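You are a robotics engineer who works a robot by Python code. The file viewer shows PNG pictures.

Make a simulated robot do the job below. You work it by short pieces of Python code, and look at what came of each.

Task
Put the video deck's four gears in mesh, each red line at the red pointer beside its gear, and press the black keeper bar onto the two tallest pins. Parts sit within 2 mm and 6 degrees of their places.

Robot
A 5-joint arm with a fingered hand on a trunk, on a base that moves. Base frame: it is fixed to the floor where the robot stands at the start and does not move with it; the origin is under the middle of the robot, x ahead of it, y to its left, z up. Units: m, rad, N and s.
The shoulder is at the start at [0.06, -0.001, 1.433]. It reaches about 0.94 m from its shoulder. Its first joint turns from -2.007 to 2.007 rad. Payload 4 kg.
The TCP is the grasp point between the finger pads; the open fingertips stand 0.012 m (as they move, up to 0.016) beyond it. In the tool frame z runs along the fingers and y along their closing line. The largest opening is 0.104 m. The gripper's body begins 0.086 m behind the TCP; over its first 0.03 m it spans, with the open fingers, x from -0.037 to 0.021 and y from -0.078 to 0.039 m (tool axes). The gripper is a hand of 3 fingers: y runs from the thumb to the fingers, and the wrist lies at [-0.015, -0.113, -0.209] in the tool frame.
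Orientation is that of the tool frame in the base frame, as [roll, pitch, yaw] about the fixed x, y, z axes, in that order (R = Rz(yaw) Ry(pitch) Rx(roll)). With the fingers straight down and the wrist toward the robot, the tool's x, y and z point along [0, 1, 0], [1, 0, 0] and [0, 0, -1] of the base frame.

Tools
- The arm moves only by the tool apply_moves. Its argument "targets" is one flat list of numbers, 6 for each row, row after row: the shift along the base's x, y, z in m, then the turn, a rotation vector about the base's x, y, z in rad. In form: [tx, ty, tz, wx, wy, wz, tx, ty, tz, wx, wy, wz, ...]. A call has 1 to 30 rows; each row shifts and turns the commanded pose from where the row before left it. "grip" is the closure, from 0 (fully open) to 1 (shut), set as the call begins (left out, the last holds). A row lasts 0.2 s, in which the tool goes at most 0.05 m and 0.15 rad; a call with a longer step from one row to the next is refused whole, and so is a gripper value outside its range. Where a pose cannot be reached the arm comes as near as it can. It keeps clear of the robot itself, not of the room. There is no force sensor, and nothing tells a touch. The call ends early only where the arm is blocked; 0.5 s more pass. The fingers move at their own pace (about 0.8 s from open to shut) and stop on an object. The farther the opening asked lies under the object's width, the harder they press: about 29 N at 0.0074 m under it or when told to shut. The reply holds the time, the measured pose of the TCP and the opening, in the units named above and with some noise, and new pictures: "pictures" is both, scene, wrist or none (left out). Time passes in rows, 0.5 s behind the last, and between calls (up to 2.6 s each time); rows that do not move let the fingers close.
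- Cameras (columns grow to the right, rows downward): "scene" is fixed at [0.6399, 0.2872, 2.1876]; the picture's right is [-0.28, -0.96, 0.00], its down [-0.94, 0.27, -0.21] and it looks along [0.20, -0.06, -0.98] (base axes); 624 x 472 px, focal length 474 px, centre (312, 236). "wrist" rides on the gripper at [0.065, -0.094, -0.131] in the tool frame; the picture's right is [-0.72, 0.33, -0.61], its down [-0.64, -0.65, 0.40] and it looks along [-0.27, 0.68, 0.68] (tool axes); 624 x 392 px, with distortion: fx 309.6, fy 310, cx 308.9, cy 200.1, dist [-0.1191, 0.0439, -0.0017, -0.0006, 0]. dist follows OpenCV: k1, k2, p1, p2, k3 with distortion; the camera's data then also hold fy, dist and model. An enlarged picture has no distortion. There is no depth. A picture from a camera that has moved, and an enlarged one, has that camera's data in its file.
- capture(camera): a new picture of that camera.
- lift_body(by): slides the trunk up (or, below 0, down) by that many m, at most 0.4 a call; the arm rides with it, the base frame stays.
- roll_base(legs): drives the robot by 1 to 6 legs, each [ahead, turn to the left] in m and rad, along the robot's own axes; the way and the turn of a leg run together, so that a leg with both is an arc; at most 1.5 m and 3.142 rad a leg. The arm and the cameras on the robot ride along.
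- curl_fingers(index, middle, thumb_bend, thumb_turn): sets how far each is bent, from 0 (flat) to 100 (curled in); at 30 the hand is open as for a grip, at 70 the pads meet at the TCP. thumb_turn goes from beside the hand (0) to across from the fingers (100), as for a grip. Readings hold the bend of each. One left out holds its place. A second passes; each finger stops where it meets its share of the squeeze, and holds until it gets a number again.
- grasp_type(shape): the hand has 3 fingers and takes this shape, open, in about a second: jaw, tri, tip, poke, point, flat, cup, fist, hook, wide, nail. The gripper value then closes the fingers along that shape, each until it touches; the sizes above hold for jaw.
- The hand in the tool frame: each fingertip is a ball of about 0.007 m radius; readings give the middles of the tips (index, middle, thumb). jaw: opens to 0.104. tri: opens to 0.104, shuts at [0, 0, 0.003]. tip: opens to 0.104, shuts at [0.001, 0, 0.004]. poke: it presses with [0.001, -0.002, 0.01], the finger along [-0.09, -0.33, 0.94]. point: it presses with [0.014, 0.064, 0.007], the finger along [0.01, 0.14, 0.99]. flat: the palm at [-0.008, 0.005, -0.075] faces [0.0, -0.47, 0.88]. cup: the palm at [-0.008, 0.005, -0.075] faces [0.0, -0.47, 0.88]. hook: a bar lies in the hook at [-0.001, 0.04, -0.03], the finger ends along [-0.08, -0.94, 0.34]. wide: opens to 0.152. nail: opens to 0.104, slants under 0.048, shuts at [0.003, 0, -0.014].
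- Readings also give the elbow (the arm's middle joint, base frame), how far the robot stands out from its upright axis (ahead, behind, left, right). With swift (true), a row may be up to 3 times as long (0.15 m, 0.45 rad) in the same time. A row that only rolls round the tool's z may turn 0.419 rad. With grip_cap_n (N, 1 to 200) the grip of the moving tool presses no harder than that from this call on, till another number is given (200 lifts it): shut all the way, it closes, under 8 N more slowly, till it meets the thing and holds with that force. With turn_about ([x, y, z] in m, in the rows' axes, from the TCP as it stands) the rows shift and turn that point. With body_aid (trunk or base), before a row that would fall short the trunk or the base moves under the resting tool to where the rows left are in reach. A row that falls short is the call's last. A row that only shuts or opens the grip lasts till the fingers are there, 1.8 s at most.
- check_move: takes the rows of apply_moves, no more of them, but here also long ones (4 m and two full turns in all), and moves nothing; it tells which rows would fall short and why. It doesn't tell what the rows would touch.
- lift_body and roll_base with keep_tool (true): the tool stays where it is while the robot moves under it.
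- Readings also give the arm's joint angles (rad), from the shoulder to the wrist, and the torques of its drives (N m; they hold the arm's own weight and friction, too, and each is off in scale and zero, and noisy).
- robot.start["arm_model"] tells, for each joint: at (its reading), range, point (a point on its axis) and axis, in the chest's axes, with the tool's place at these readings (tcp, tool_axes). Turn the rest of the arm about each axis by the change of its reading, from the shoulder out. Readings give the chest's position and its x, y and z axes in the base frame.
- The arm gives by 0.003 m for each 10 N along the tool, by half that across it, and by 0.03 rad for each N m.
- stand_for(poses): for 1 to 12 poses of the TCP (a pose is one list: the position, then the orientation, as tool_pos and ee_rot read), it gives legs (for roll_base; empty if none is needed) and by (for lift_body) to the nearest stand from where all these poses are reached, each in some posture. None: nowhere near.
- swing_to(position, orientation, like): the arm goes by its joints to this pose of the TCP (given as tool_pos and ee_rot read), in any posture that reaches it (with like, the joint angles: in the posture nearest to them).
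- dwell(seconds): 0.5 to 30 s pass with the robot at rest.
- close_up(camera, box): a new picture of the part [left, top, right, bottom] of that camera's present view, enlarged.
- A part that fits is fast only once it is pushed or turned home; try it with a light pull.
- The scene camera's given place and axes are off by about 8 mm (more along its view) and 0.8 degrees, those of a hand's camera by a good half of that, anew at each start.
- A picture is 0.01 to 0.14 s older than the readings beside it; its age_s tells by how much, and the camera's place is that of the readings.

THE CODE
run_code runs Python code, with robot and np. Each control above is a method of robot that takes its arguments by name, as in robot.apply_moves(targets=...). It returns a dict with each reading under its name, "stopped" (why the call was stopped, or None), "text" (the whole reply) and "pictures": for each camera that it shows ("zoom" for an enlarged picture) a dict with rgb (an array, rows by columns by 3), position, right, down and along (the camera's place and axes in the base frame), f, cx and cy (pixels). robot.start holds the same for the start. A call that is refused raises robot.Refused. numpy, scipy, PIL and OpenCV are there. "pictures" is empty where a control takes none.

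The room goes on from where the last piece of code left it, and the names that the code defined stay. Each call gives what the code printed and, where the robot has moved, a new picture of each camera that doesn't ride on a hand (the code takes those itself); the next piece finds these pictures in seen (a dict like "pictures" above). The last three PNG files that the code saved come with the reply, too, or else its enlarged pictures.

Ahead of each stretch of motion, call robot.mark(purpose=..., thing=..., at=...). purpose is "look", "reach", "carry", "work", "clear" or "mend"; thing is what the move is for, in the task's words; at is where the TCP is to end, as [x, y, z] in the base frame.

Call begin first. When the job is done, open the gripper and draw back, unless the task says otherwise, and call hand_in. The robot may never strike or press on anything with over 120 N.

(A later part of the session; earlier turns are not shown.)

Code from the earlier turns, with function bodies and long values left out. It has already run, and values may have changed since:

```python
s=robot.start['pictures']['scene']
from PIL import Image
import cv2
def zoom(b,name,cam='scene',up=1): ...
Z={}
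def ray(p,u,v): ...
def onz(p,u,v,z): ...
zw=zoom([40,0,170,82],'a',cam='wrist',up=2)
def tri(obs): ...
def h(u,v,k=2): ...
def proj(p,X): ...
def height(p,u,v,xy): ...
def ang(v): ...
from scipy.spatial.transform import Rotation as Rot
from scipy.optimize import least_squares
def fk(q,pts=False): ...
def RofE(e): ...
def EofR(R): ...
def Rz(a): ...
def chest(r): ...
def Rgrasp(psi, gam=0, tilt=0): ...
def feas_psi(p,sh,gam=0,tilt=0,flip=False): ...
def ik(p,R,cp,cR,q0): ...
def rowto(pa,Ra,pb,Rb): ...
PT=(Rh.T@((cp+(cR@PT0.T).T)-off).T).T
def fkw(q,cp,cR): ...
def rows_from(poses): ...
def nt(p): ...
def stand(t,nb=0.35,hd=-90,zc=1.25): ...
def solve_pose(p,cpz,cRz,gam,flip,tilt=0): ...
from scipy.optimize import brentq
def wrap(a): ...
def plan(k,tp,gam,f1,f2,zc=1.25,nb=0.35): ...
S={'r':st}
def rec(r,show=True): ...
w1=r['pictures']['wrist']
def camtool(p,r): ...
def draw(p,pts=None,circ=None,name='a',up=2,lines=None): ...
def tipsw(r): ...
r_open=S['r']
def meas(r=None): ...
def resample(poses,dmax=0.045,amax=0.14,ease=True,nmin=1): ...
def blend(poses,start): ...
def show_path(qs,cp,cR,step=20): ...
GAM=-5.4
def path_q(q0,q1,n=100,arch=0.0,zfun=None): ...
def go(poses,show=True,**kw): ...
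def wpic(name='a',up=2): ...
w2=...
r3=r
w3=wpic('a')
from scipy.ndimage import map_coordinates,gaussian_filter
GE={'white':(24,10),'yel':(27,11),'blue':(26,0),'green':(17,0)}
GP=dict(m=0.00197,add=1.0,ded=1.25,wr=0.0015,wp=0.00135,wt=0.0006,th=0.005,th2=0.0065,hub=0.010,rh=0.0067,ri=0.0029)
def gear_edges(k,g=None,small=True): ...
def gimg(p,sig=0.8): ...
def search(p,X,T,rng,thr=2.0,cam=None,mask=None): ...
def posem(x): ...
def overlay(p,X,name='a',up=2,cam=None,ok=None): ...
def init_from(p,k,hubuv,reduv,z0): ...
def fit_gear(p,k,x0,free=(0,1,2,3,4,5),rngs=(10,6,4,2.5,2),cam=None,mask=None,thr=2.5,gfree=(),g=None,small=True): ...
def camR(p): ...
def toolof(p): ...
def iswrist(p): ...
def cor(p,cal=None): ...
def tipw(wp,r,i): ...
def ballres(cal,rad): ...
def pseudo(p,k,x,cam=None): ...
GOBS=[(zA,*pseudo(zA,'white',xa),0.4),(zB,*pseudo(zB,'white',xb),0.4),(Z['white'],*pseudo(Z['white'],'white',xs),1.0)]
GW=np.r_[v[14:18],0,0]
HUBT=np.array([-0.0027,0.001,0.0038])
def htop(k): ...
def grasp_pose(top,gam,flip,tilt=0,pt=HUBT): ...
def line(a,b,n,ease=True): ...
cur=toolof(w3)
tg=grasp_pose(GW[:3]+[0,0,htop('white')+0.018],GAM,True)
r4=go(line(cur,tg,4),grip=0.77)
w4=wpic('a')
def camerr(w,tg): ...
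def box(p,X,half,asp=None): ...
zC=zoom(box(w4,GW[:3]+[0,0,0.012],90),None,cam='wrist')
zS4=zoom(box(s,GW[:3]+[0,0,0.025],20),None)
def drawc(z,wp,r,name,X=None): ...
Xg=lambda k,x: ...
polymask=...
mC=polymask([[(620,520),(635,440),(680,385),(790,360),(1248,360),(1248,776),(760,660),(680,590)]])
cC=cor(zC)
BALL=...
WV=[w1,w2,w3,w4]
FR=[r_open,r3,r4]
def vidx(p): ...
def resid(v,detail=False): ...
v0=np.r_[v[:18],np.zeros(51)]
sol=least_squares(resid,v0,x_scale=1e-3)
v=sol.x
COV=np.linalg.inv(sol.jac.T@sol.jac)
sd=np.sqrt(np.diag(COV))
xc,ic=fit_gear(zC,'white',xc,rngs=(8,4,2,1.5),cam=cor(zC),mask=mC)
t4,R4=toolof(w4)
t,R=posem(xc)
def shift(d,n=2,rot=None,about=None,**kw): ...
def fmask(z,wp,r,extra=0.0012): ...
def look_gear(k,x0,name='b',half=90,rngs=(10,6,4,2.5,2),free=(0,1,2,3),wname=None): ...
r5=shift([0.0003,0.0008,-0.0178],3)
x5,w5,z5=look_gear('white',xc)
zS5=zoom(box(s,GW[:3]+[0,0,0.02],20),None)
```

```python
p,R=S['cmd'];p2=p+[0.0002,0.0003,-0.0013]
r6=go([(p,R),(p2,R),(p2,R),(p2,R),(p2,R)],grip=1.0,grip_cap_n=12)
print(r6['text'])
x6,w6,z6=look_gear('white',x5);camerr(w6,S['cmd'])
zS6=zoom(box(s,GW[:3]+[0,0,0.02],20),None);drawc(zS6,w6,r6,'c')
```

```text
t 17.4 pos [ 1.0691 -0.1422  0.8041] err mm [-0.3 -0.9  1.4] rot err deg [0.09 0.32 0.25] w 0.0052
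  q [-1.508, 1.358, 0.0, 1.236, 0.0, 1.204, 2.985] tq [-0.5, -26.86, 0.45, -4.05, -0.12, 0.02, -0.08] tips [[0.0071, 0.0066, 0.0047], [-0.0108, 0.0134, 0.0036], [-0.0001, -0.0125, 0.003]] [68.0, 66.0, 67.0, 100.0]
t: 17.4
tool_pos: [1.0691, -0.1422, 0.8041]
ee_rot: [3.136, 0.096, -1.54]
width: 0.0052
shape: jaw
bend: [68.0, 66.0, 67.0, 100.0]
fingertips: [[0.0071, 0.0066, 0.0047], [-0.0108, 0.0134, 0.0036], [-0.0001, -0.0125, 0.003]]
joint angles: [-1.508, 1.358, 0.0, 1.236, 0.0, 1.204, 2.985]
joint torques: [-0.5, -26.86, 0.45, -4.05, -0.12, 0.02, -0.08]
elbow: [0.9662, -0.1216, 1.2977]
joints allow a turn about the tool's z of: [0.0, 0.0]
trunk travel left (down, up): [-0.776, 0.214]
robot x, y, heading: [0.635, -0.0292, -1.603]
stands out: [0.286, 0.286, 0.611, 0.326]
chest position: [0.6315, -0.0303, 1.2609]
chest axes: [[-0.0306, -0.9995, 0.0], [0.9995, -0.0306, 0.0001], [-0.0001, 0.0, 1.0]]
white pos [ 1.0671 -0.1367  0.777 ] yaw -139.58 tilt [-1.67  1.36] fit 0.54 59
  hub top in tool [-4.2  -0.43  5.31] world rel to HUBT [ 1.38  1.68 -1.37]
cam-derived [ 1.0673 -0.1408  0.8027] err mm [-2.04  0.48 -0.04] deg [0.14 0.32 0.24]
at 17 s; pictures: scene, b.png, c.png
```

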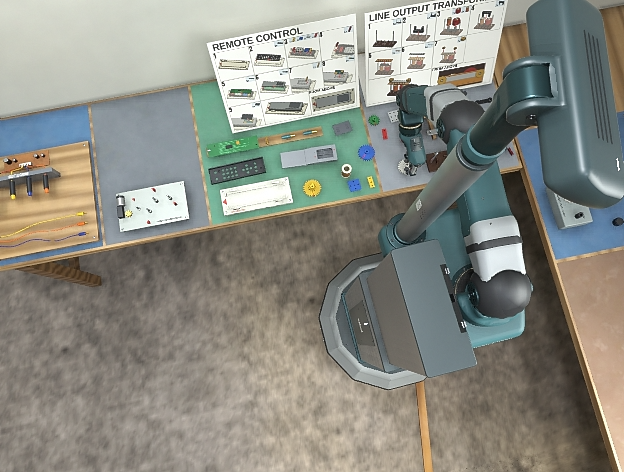

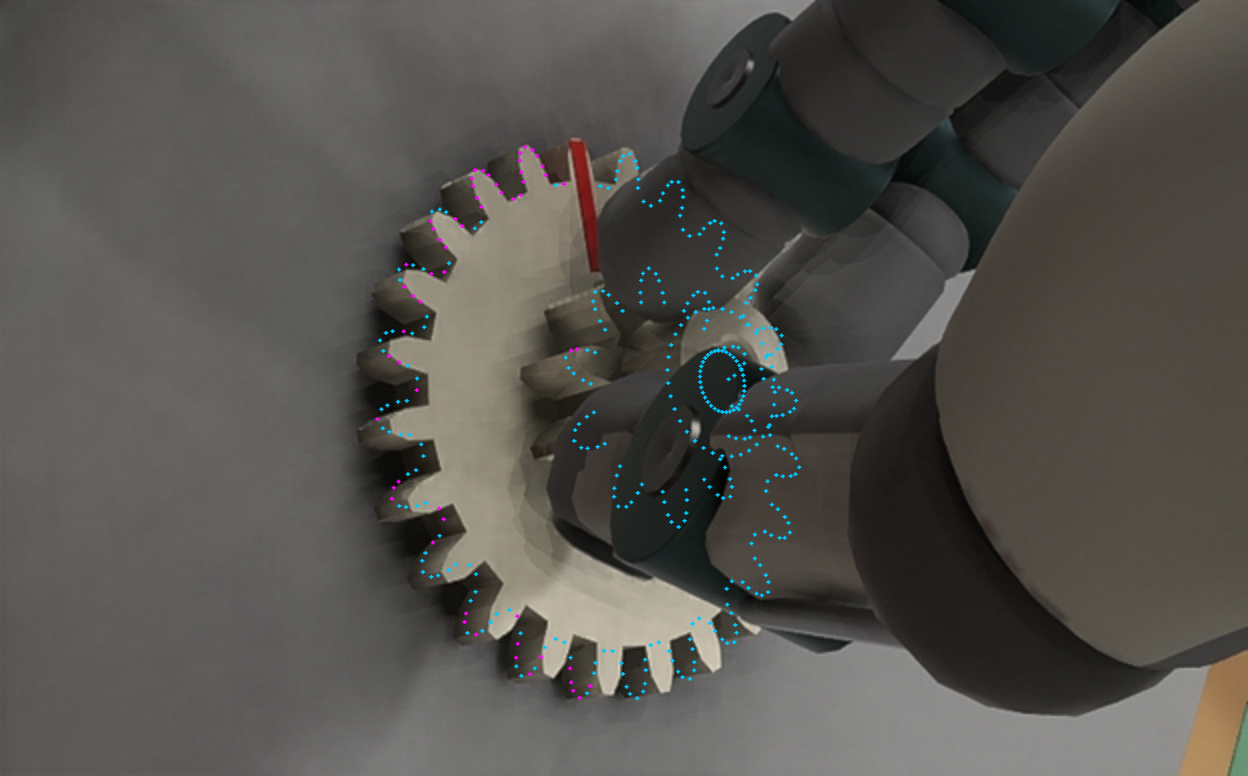

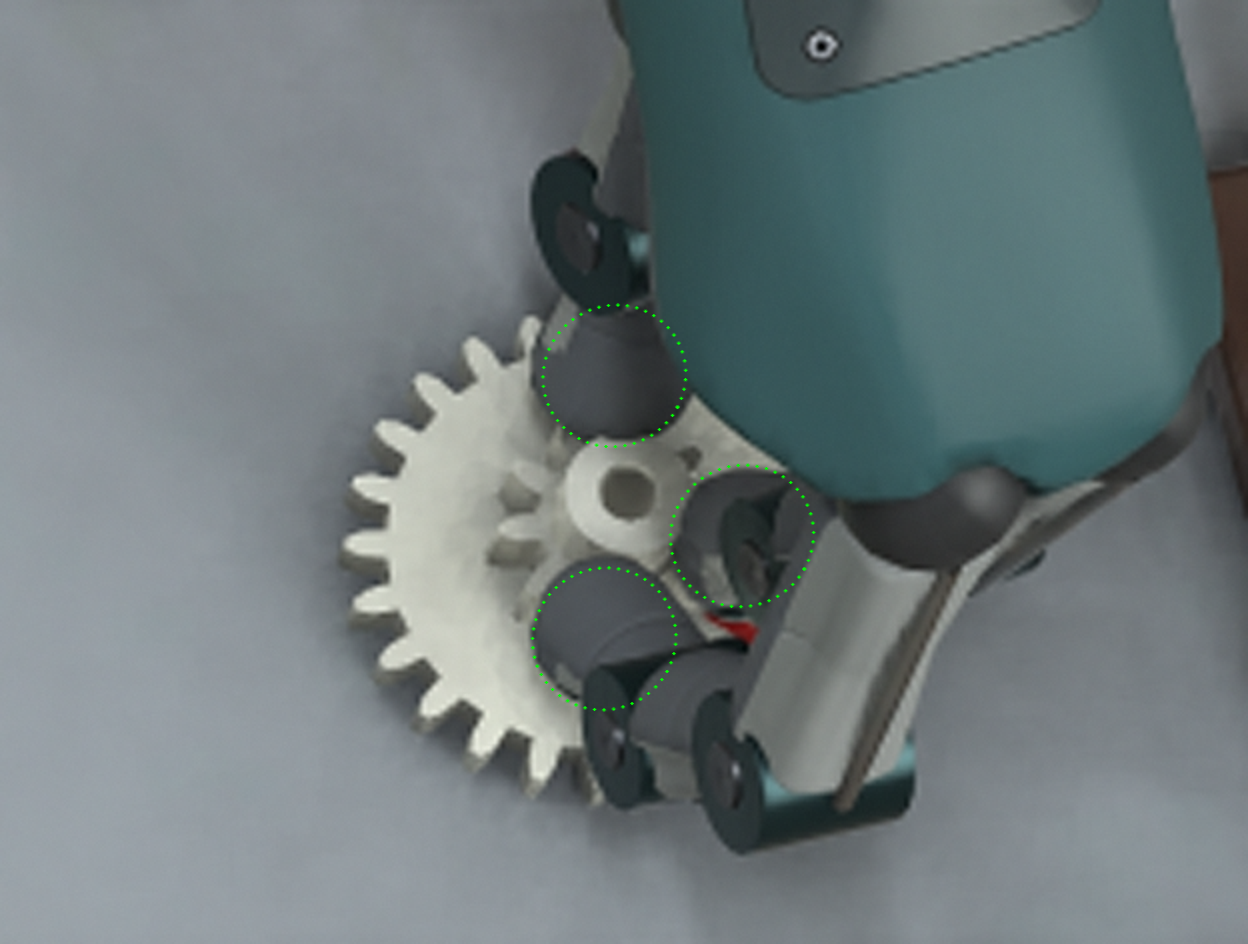

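```python
def edge_score_img(z):
    if '_e' not in z:
        G=gimg(z);gx=np.gradient(G,axis=1);gy=np.gradient(G,axis=0)
        J=[gaussian_filter(a.sum(2),1.0) for a in(gx*gx,gx*gy,gy*gy)]
        z['_e']=J
    return z['_e']
def coarse(z,c,X,T,x0,m,span=0.004,yaws=np.arange(-5,5.1,1.0)):
    """search over image shifts and yaw for the best oriented-edge agreement"""
    J=edge_score_img(z);best=[];H,W=J[0].shape
    dist=(np.array(x0[:3])-c['position'])@c['along'];px=span*c['f']/dist
    g=np.arange(-px,px+1,1.5);DU,DV=[a.ravel() for a in np.meshgrid(g,g)]
    for yw in yaws:
        x=np.array(x0,float);x[3]+=np.radians(yw);t,R=posem(x);Xw=t+X@R.T;uv=proj(c,Xw);tt=proj(c,Xw+T@R.T*1e-4)-uv;tt/=np.linalg.norm(tt,axis=1)[:,None];n=np.c_[-tt[:,1],tt[:,0]]
        ok=m(uv) if m else np.ones(len(uv),bool);uv=uv[ok];n=n[ok]
        U=np.clip(np.rint(uv[None,:,0]+DU[:,None]),0,W-1).astype(int);V=np.clip(np.rint(uv[None,:,1]+DV[:,None]),0,H-1).astype(int)
        e=J[0][V,U]*n[:,0]**2+2*J[1][V,U]*n[:,0]*n[:,1]+J[2][V,U]*n[:,1]**2;tot=J[0][V,U]+J[2][V,U]
        sc=(np.sqrt(np.minimum(e,400).clip(0))*(e/(tot+1e-6))**2).mean(1);i=sc.argmax()
        x[:3]+=(DU[i]*c['right']+DV[i]*c['down'])*dist/c['f'];best.append((sc[i],x))
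    best.sort(key=lambda a:-a[0]);return best
def fit_robust(z,k,x0,m,span=0.004,yaws=np.arange(-5,5.1,1.0),free=(0,1,2,3,4,5),c=None):
    c=c or cor(z);X,T,tag=gear_edges(k);res=[]
    for sc,x in coarse(z,c,X,T,x0,m,span,yaws)[:3]:
        x,i=fit_gear(z,k,x,free=free,rngs=(5,3,2,1.5),cam=c,mask=m);res.append((i['n']*(1.2-i['med']),x,i))
    res.sort(key=lambda a:-a[0]);return res[0][1:]
def report(k,x,i,w):
    tt,Rt=toolof(w);t,R=posem(x);top=t+R@[0,0,htop(k)]
    print(k,'pos',x[:3].round(4),'yaw',np.degrees(x[3]).round(2),'tilt',np.degrees(x[4:]).round(2),'fit',round(i['med'],2),i['n'])
    Rg=Rt.T@R;print('  hub top in tool',(Rt.T@(top-tt)*1e3).round(2),'axis',Rg[:,2].round(4),'red',ang(Rg[:,0]).round(2),'world rel to HUBT',((top-tt-Rt@HUBT)*1e3).round(2))
    return Rt.T@(t-tt),Rg
def xof(t,R):
    zax=R[:,2];rv=np.cross([0,0,1],zax);n=np.linalg.norm(rv);rv=rv/n*np.arctan2(n,zax[2]) if n>1e-9 else rv
    R2=Rot.from_rotvec(rv).as_matrix().T@R;return np.r_[t,np.arctan2(R2[1,0],R2[0,0]),rv[:2]]
def look_gear(k,x0=None,name='b',half=90,wname=None,span=0.004,yaws=np.arange(-5,5.1,1.0),w=None):
    w=w or wpic(wname)
    if x0 is None: tt,Rt=toolof(w);x0=xof(tt+Rt@S['held'][0],Rt@S['held'][1])
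    z=zoom(box(w,posem(x0)[0]+[0,0,0.010],half),None,cam='wrist');m=fmask(z,w,S['r'],0.0005)
    x,i=fit_robust(z,k,x0,m,span,yaws)
    if name: overlay(z,i['X'],name,cam=cor(z),ok=i['ok'])
    S['held']=report(k,x,i,w)
    return x,w,z
x6,w6,z6=look_gear('white',x5,w=w6)
```

```text
white pos [ 1.067  -0.1365  0.7786] yaw -137.41 tilt [-0.14 -0.08] fit 0.07 130
  hub top in tool [-4.03  0.15  3.66] axis [-0.0991  0.0069 -0.9951] red 49.31 world rel to HUBT [0.81 1.33 0.26]
at 17 s; pictures: b.png
```

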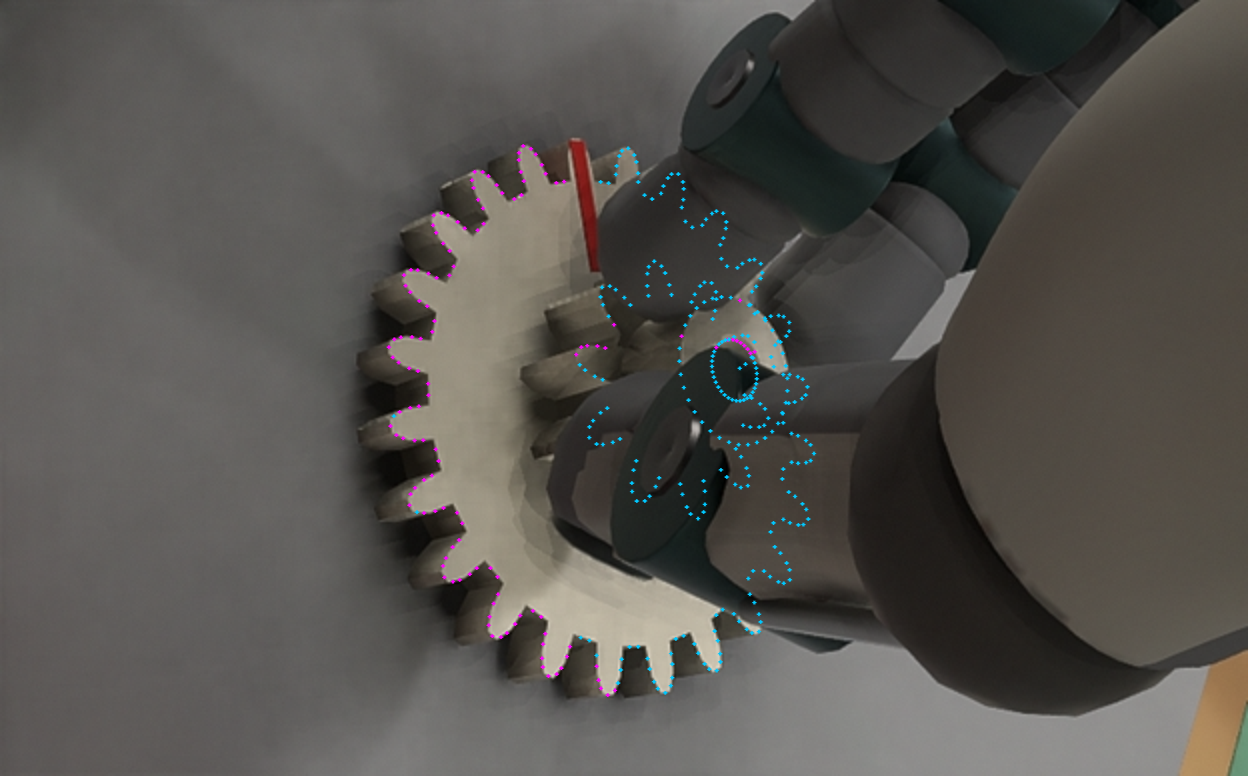

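```python
def fmask(z,wp,r,extra=0.0005):
    c=cor(z);t,R=toolof(wp);tp=np.array(r['fingertips']);caps=[]
    for i,(dv,rad) in enumerate([([0.002,0.012,-0.016],0.0075),([0.0,0.012,-0.016],0.0075),([0,-0.006,-0.012],0.0085)]):
        caps.append((tp[i],tp[i]+dv,rad))
    caps.append((tp[2]+[0,-0.006,-0.012],np.array([-0.002,-0.028,-0.045]),0.0098))
    caps.append((np.array([-0.003,-0.028,-0.052]),np.array([-0.003,-0.028,-0.09]),0.015))
    def m(uv):
        d=c['along']+np.outer((uv[:,0]-c['cx'])/c['f'],c['right'])+np.outer((uv[:,1]-c['cy'])/c['f'],c['down']);d/=np.linalg.norm(d,axis=1)[:,None]
        ok=np.ones(len(uv),bool)
        for a,b,rad in caps:
            for f in np.linspace(0,1,7):
                X=t+R@(a+(b-a)*f);ok&=np.linalg.norm(np.cross(X-c['position'],d),axis=1)>rad+extra
        return ok
    return m
robot.mark(purpose='carry',thing='white gear',at=[1.155,0.69,0.82])
r7=shift([0,0,0.02],3)
x7,w7,z7=look_gear('white');camerr(w7,S['cmd'])
```

```text
t 18.5 pos [ 1.0682 -0.1421  0.8223] err mm [-1.2 -0.8 -0.4] rot err deg [0.09 0.21 0.36] w 0.0033
  q [-1.508, 1.307, 0.0, 1.283, 0.0, 1.206, 2.985] tq [0.16, -27.94, 0.62, -4.45, -0.09, 0.69, -0.07] tips [[0.0041, 0.0031, 0.0028], [-0.0113, 0.0072, 0.0016], [-0.0008, -0.0035, 0.0014]] [71.0, 71.0, 72.0, 100.0]
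white pos [ 1.0674 -0.1351  0.7982] yaw -135.57 tilt [4.43 4.35] fit 0.47 40
  hub top in tool [-3.28 -1.38  3.98] axis [-0.016  -0.0696 -0.9974] red 47.6 world rel to HUBT [ 2.36  0.67 -0.13]
cam-derived [ 1.0677 -0.1404  0.8225] err mm [-1.65  0.87 -0.19] deg [0.09 0.21 0.36]
at 18 s; pictures: scene, b.png
```

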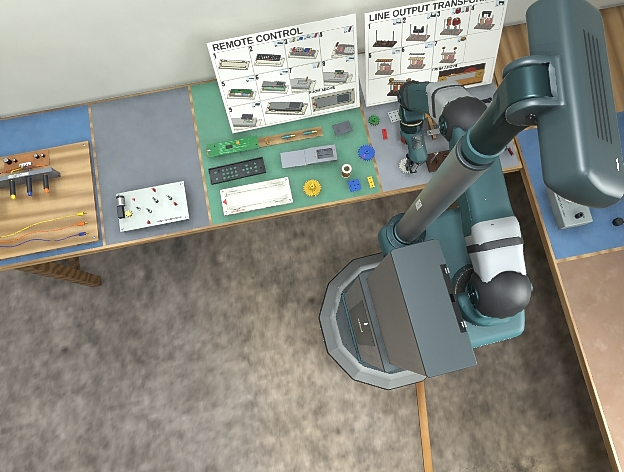

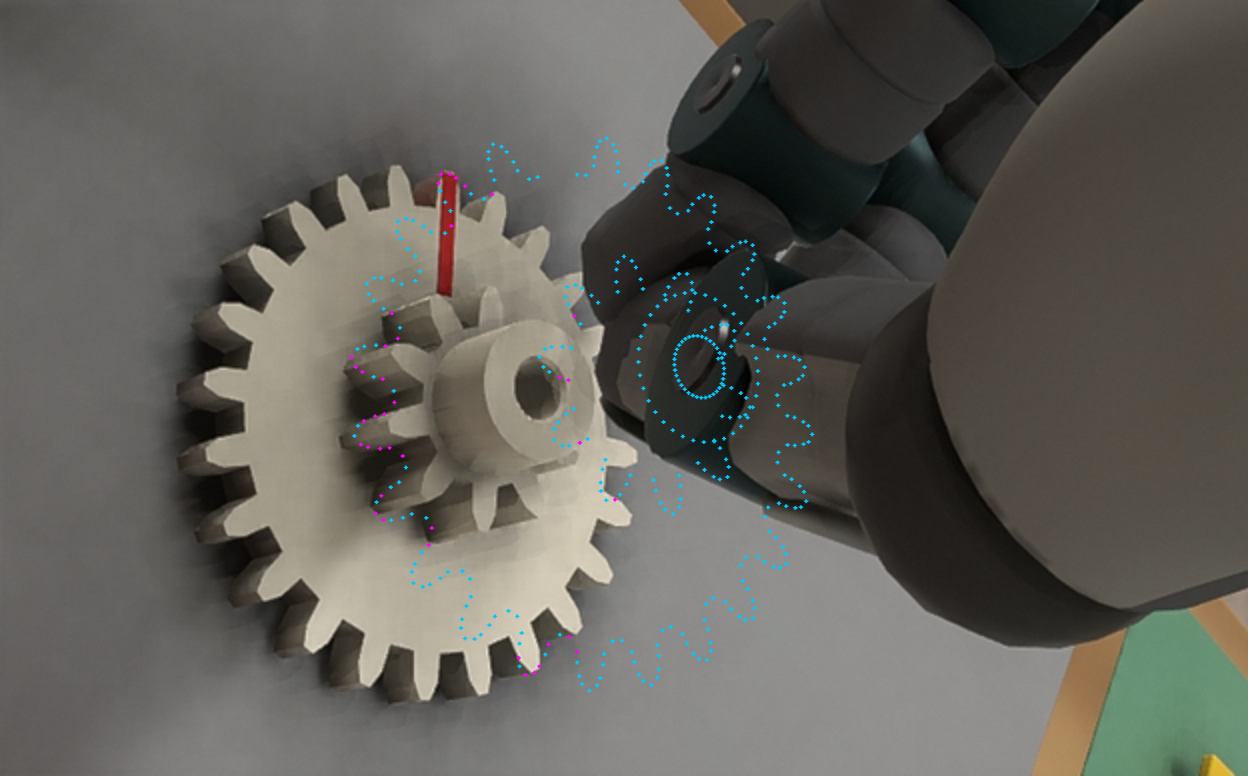

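```python
c7=cor(z7);x0=init_from(c7,'white',h(540,388),h(448,174),0.7786)
x7,i7=fit_robust(z7,'white',x0,fmask(z7,w7,r7));report('white',x7,i7,w7);overlay(z7,i7['X'],'a',cam=c7,ok=i7['ok'])
SG={}
for k,zz,hu,rd in [('white',Z['white'],(672,460),(862,640)),('yel',Z['yel'],(631,449),(671,768)),('blue',Z['blue'],(653,450),(496,692)),('green',Z['green'],(638,433),(684,630))]:
    c=cor(zz);x0=init_from(c,k,h(*hu),h(*rd),0.7786);g=dict(GP)
    if not GE[k][1]: g['hub']=0.0098;x0[:2]=onz(c,*h(*hu),0.7786+0.0148)[:2]
    x,i=fit_gear(zz,k,x0,free=(0,1,3),cam=c,g=g,rngs=(6,4,3,2))
    x,i=fit_gear(zz,k,x,free=(0,1,2,3),cam=c,g=g,rngs=(3,2,2),gfree=('hub','rh')+(('th2',) if GE[k][1] else ()))
    print(k,x.round(4),np.degrees(x[3]).round(2),i['med'],i['n'],{n:round(float(i['g'][n])*1e3,2) for n in('hub','rh','th2')});SG[k]=x
    if k=='blue': overlay(zz,i['X'],'b',cam=c,ok=i['ok'])
zoom(box(s,GW[:3]+[0,0,0.02],20),'c',up=2);
```

```text
white pos [ 1.07   -0.1403  0.7801] yaw -150.26 tilt [-0.1   0.05] fit 0.1 350
  hub top in tool [ 2.02 -2.37 21.48] axis [-0.0975  0.0027 -0.9952] red 62.26 world rel to HUBT [  3.4   -2.89 -18.06]
white [ 1.0678 -0.139   0.7779 -2.4042  0.      0.    ] -137.75 0.19796424975636154 389 {'hub': 7.74, 'rh': 6.51, 'th2': 8.02}
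yel [1.0822 0.166  0.778  3.0097 0.     0.    ] 172.45 0.21451539268219832 455 {'hub': 7.71, 'rh': 6.49, 'th2': 7.99}
blue [ 1.1484 -0.0328  0.7753  2.2537  0.      0.    ] 129.13 0.21944849160956126 347 {'hub': 8.75, 'rh': 6.52, 'th2': 8.0}
green [ 1.2477 -0.0893  0.7752 -3.1227  0.      0.    ] -178.92 0.23511447754691397 245 {'hub': 8.85, 'rh': 6.5, 'th2': 8.0}
at 18 s; pictures: a.png, b.png, c.png
```

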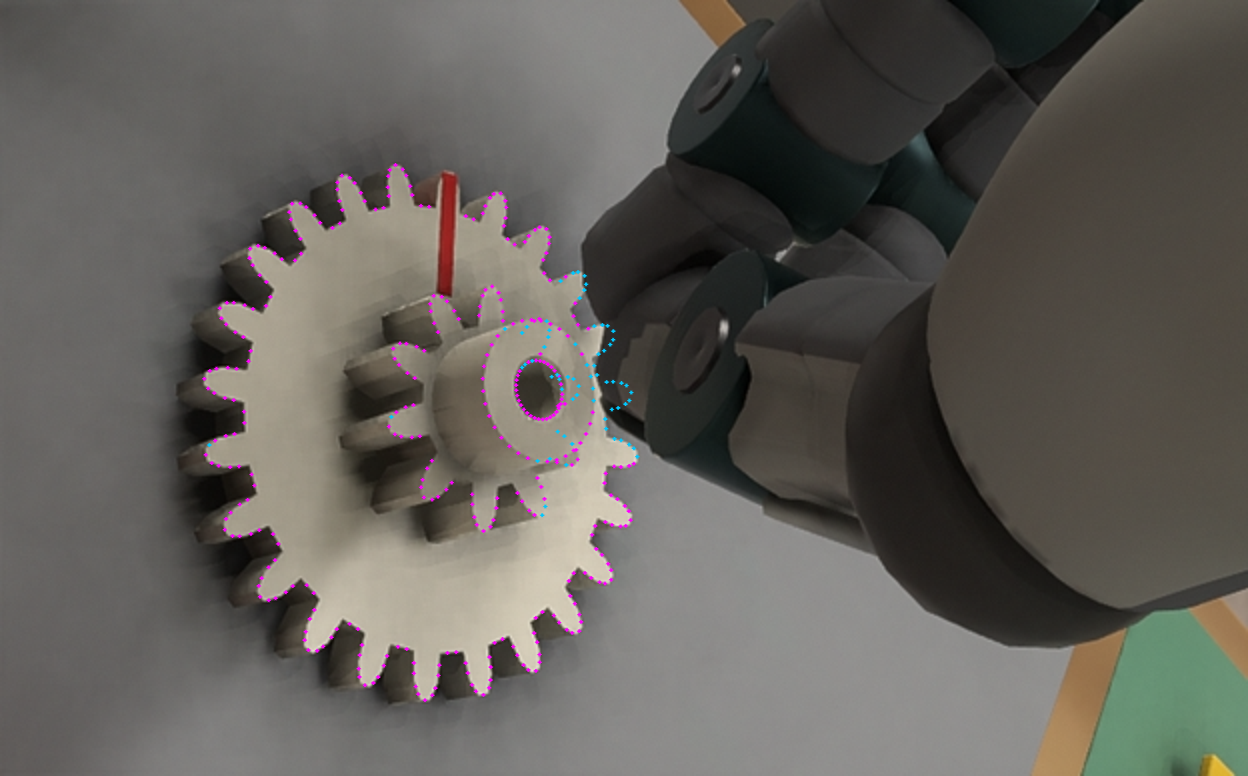

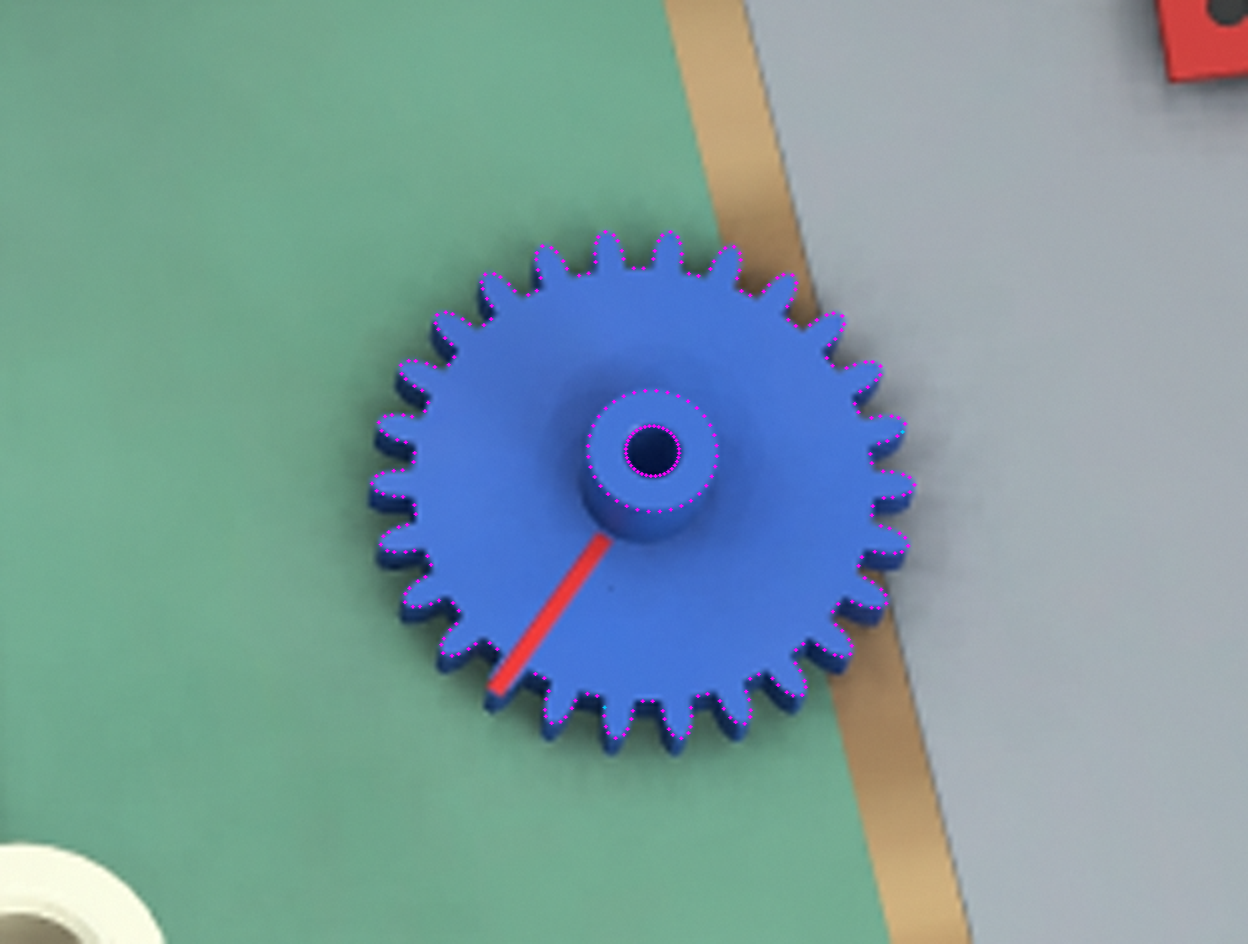

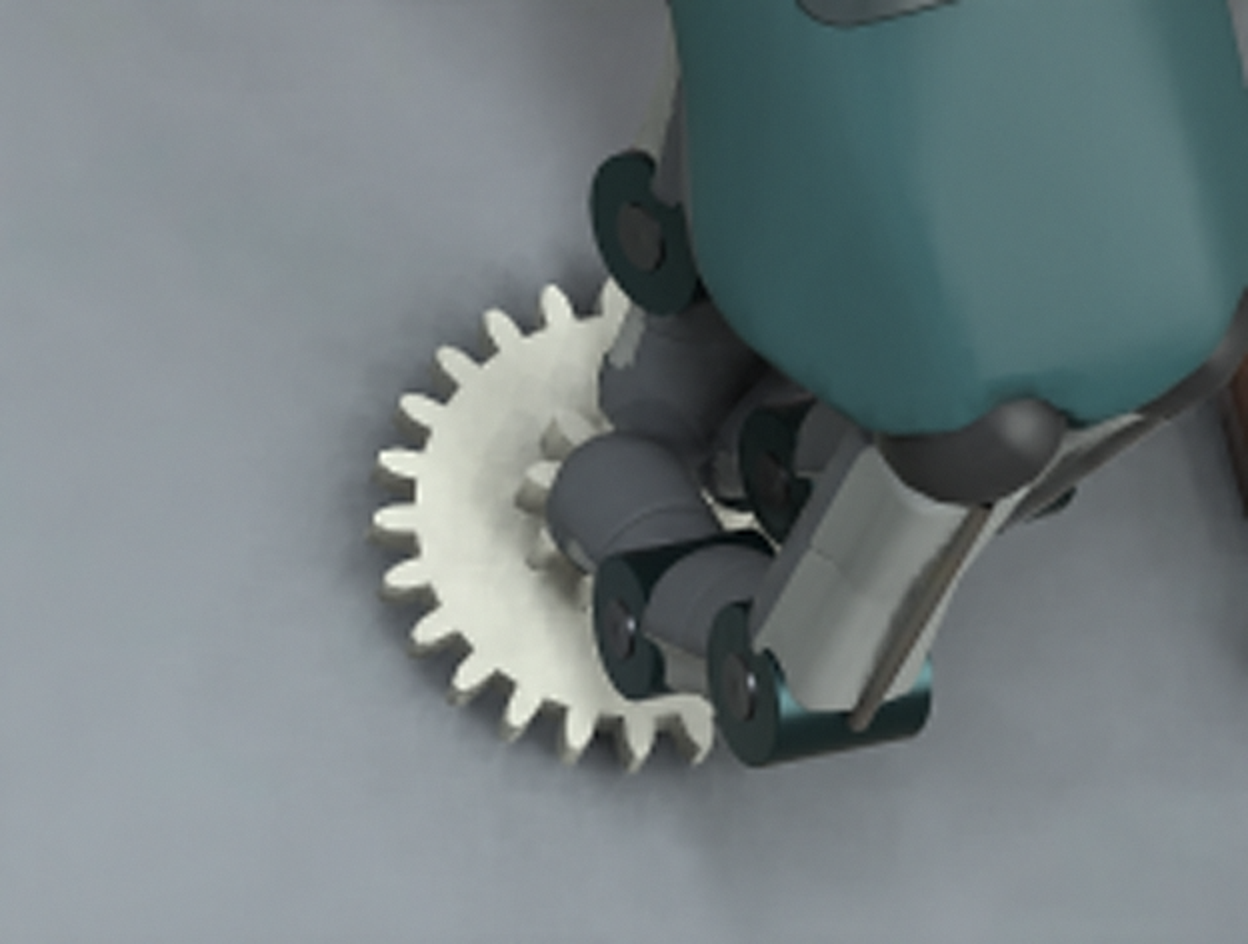

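```python
def cam_in_gear(c,x):
    t,R=posem(x);o=dict(c);o['position']=R.T@(c['position']-t)
    for k in('right','down','along'): o[k]=R.T@c[k]
    return o
def ballfit(obs,X0,r0):
    def f(v): return np.r_[[np.linalg.norm(np.cross(v[:3]-ray(c,*h(*uv))[0],ray(c,*h(*uv))[1]))-v[3] for c,uvs in obs for uv in uvs],(v[3]-r0)*0.5]
    r=least_squares(f,np.r_[X0,r0],x_scale=1e-3);return r.x,np.abs(r.fun).max()
mS6=polymask([[(525,300),(560,0),(1248,0),(1248,944),(585,944),(575,700),(520,640),(540,570),(660,560),(670,470),(560,440)]])
cS=cor(zS6);xs6,i=fit_gear(zS6,'white',np.r_[SG['white'][:2]+[0,0.0012],SG['white'][2:]],free=(0,1,3),cam=cS,mask=mS6,rngs=(8,5,3,2));print(xs6,i['med'],i['n'])
overlay(zS6,i['X'],'a',cam=cS,ok=i['ok'])
cw=cam_in_gear(cor(z6),x6);cs=cam_in_gear(cS,xs6);t,R=posem(x6)
for n,i_,uw,us,r0 in [('index',0,[(598,245),(602,275),(620,300),(645,315),(675,320),(700,312)],[(672,530),(685,495),(715,473),(750,468)],0.007),
   ('thumb',2,[(549,490),(556,450),(575,410),(610,382),(650,371)],[(533,370),(545,410),(575,433),(612,441),(655,430),(685,400)],0.008)]:
    X0=R.T@(tipw(w6,r6,i_)-t);vv,e=ballfit([(cw,uw),(cs,us)],X0,r0)
    print(n,'reading',(X0*1e3).round(1),round(np.hypot(*X0[:2])*1e3,1),round(ang(X0)),'seen',(vv*1e3).round(1),round(np.hypot(*vv[:2])*1e3,1),round(ang(vv)),round(e*1e3,2))
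X0=R.T@(tipw(w6,r6,1)-t);print('middle reading',(X0*1e3).round(1),np.hypot(*X0[:2]),ang(X0))
zz=dict(z6);Image.fromarray(np.clip(z6['rgb'][100:320,240:420].astype(float)*1.8,0,255).astype(np.uint8)).resize((900,1100),Image.BICUBIC).save('b.png')
zN=zoom([265,215,355,295],None,cam='wrist');Image.fromarray(np.clip(zN['rgb'].astype(float)*2,0,255).astype(np.uint8)).resize((1248,776),Image.BICUBIC).save('c.png')
```

```text
[ 1.067892   -0.13782638  0.77785738 -2.39929733  0.          0.        ] 0.21498956126972363 185
index reading [12.1  4.1 18.7] 12.7 19 seen [11.8  2.8 18.8  6.7] 12.1 13 0.27
thumb reading [-7.  11.3 21. ] 13.3 122 seen [-8.1 11.8 20.8  8.3] 14.3 124 0.2
middle reading [  5.6 -13.8  21.6] 0.01485456605583772 -67.76733735660241
at 18 s; pictures: a.png, b.png, c.png
```

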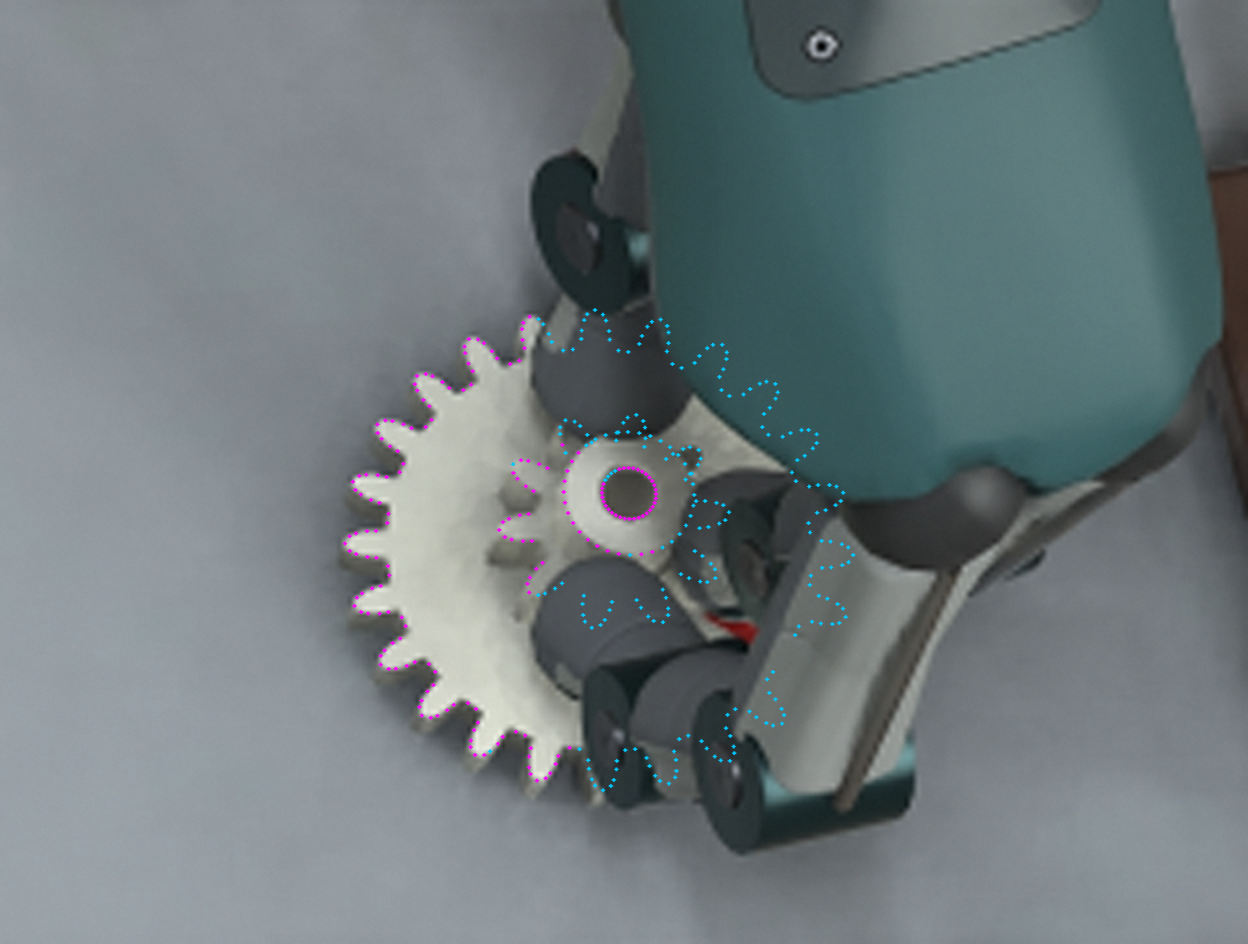

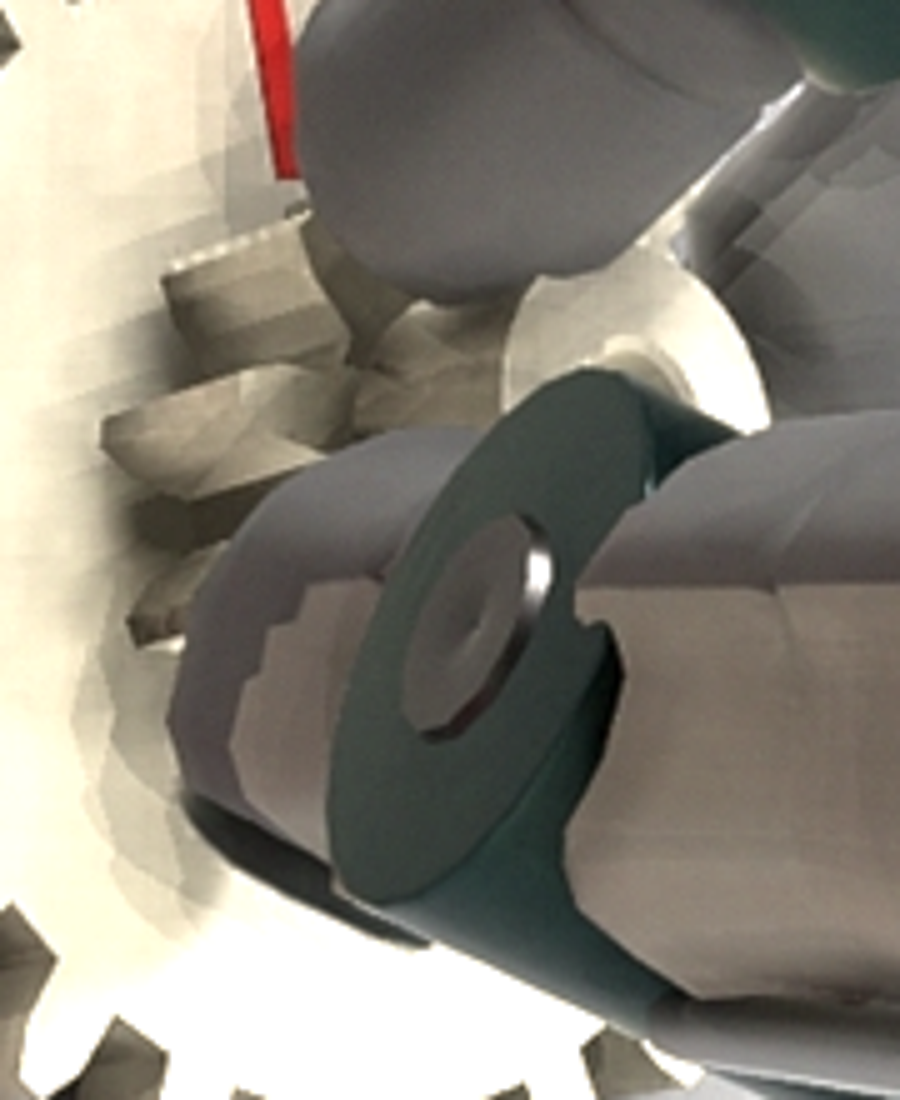

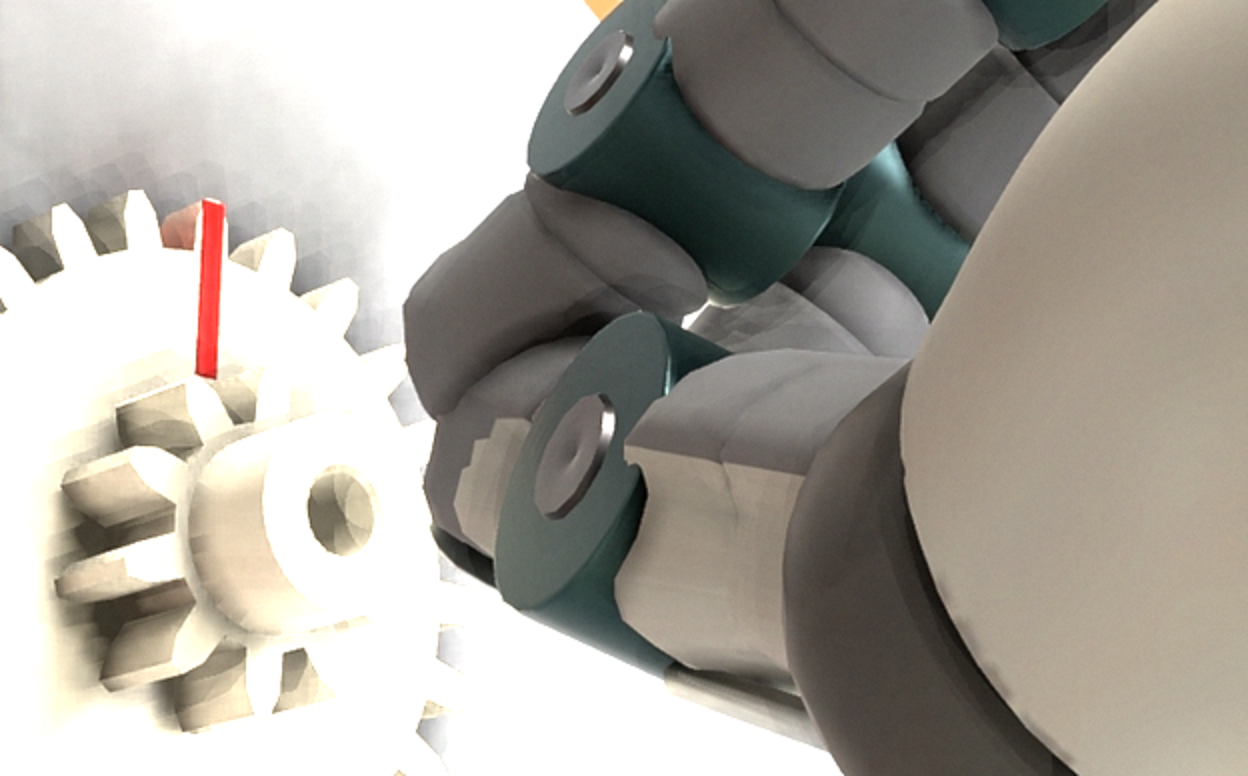

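```python
HUBT=np.array([0.001,0.0003,0.0038])
top=x7[:3]*[1,1,0]+[0,0,0.7787+htop('white')]
gapdir=np.degrees(x7[3])+18+36*9
GAM=brentq(lambda g:wrap(ang(grasp_pose(top,g,True)[1][:,1])-gapdir),-25,-5);print(GAM,gapdir)
tg=grasp_pose(top+[0,0,0.04],GAM,True);print(tg[0],ik(*tg,*chest(S['r']),S['r']['joint angles']))
robot.mark(purpose='mend',thing='white gear',at=[float(x) for x in tg[0]-[0,0,0.04]])
S['off']=np.array([-0.0015,0.0004,-0.0008])   # reached minus commanded, seen so far
r=go(line(S['cmd'],(tg[0]-S['off'],tg[1]),3))
r8=rec(robot.grasp_type(shape='tip'))
w8=wpic('a');camerr(w8,S['cmd'])
zS8=zoom(box(s,tg[0],36),None);drawc(zS8,w8,r8,'c')
```

```text
-14.785284692393379 191.74298693992938
[ 1.07169445 -0.14364385  0.84248514] (array([-1.47976675,  1.2728725 ,  0.        ,  1.27644407,  0.        ,  1.28038966,  2.72817616]), np.float64(2.5135028544057498e-05))
t 19.6 pos [ 1.0724 -0.1434  0.8435] err mm [-0.8  0.6  0.2] rot err deg [0.07 0.5  0.12] w 0.0002
  q [-1.482, 1.29, 0.0, 1.253, 0.0, 1.295, 2.73] tq [0.08, -28.39, 0.2, -4.29, -0.11, 0.66, -0.04] tips [[0.0063, 0.0012, 0.0036], [-0.0105, 0.0039, 0.004], [-0.0013, -0.002, 0.0012]] [71.0, 71.0, 70.0, 100.0]
  t 20.5
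  tool_pos [1.0726, -0.1432, 0.8433]
  ee_rot [3.133, 0.26, -1.368]
  width 0.0929
  bend [31.0, 92.0, 35.0, 98.0]
  fingertips [[0.0002, 0.0578, 0.0026], [-0.009, -0.003, -0.0466], [0.0, -0.0555, 0.0031]]
  joint angles [-1.484, 1.29, 0.0, 1.253, 0.0, 1.293, 2.731]
  joint torques [0.09, -28.91, 0.45, -4.2, -0.11, 0.68, 0.01]
  robot x, y, heading [0.635, -0.0292, -1.603]
  chest position [0.6319, -0.0304, 1.2608]
  chest axes [[-0.0305, -0.9995, 0.0], [0.9995, -0.0305, -0.0003], [0.0003, 0.0, 1.0]]
  stands out [0.286, 0.286, 0.623, 0.326]
  stopped None
cam-derived [ 1.0721 -0.1429  0.8421] err mm [-1.13  1.1  -1.15] deg [0.01 0.49 0.01]
at 21 s; pictures: scene, a.png, c.png
```

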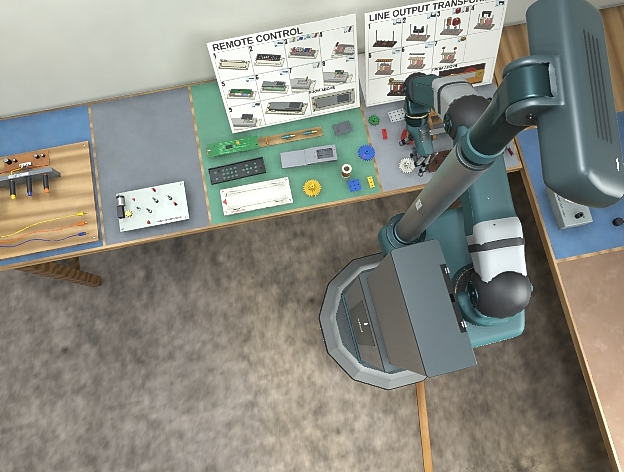

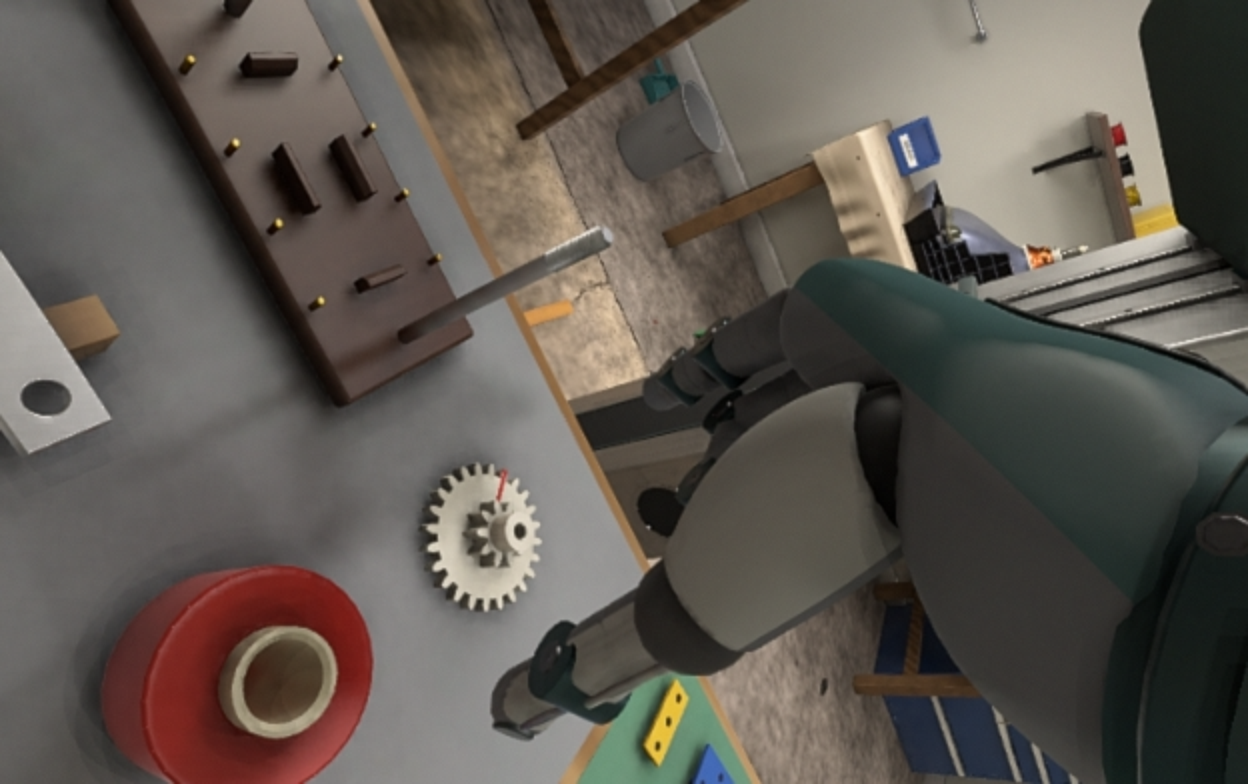

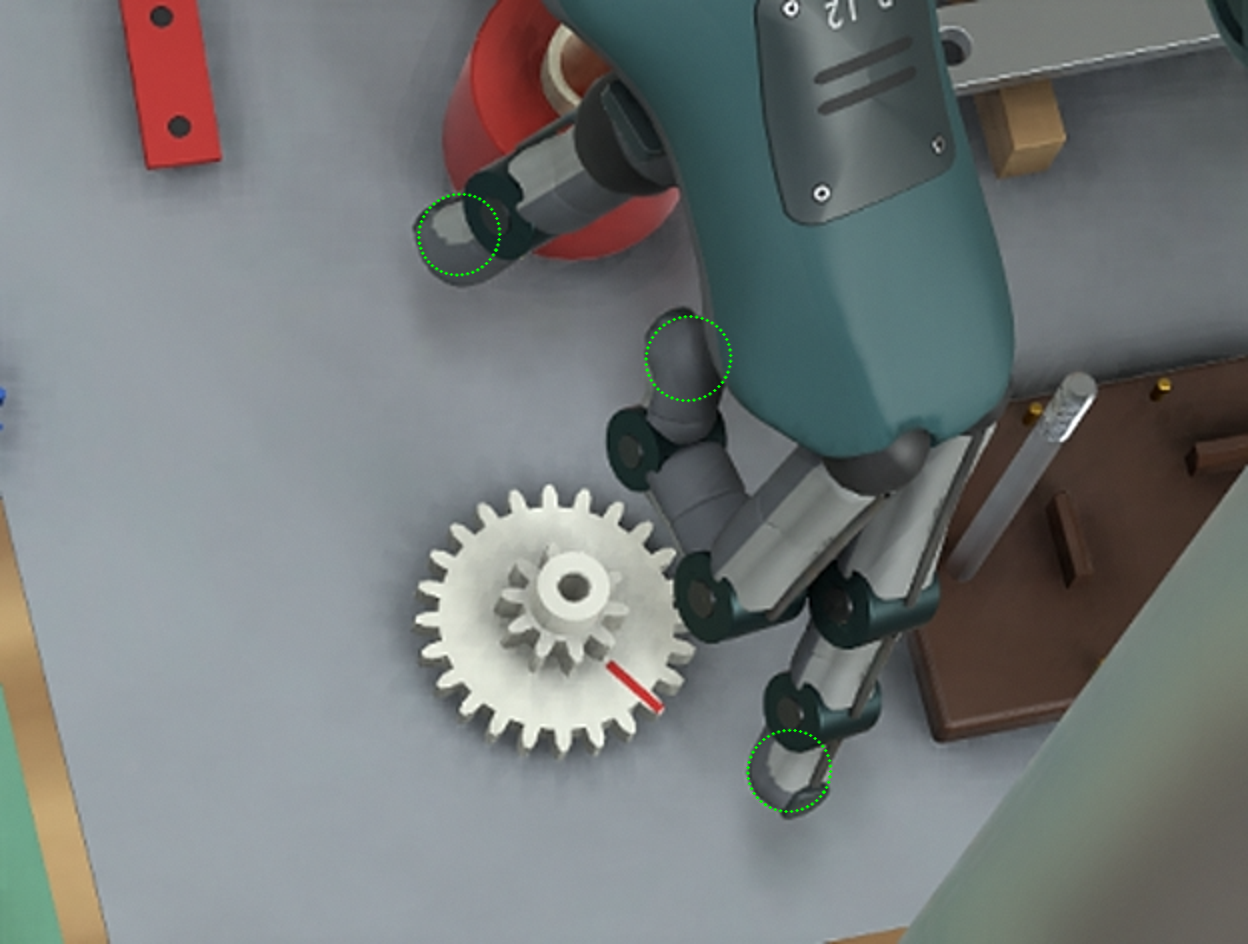

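```python
HUBT=np.array([0.0005,0.0003,0.0038])
x8,w8,z8=look_gear('white',x7,w=w8,half=70)
GV=[('white',x7,w7,z7),('white',x8,w8,z8)]
def rel_top(k,x,w,pt=None):
    tt,Rt=toolof(w);t,R=posem(x);return t+R@[0,0,htop(k)]-tt-Rt@(HUBT if pt is None else pt)
d=rel_top('white',x8,w8)+[0,0,0.007];print(d)
p,R=S['cmd'];poses=[(p+d*f,R) for f in [0,0.08,0.3,0.62,0.88,1]]
r9=go(poses,grip=0.79)
x9,w9,z9=look_gear('white',x8);camerr(w9,S['cmd'])
zS9=zoom(box(s,GW[:3]+[0,0,0.02],20),None);drawc(zS9,w9,r9,'c')
```

```text
white pos [ 1.0698 -0.1405  0.7796] yaw -150.37 tilt [-0.02  0.1 ] fit 0.08 372
  hub top in tool [ 8.02  1.39 41.1 ] axis [-0.2569  0.0066 -0.9664] red 72.6 world rel to HUBT [ -1.85   1.98 -37.97]
[-0.00184886  0.00198293 -0.03096634]
t 22.0 pos [ 1.0706 -0.1397  0.8111] err mm [-0.7  2.4 -1.2] rot err deg [-0.18  0.56  0.09] w 0.0303
  q [-1.489, 1.37, 0.0, 1.192, 0.0, 1.276, 2.735] tq [0.41, -29.23, 0.67, -3.52, -0.1, 0.62, -0.08] tips [[0.0015, 0.0172, 0.0037], [-0.0086, -0.0031, -0.049], [0.0011, -0.0181, 0.0015]] [62.0, 94.0, 60.0, 100.0]
white pos [ 1.0725 -0.1402  0.7793] yaw -150.34 tilt [-0.07  0.03] fit 0.1 295
  hub top in tool [ 2.55  0.72 10.53] axis [-0.2555  0.0075 -0.9668] red 72.68 world rel to HUBT [-0.41 -0.36 -7.03]
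cam-derived [ 1.0734 -0.1402  0.8109] err mm [ 2.01  1.88 -1.44] deg [-0.14  0.46  0.14]
at 22 s; pictures: scene, b.png, c.png
```

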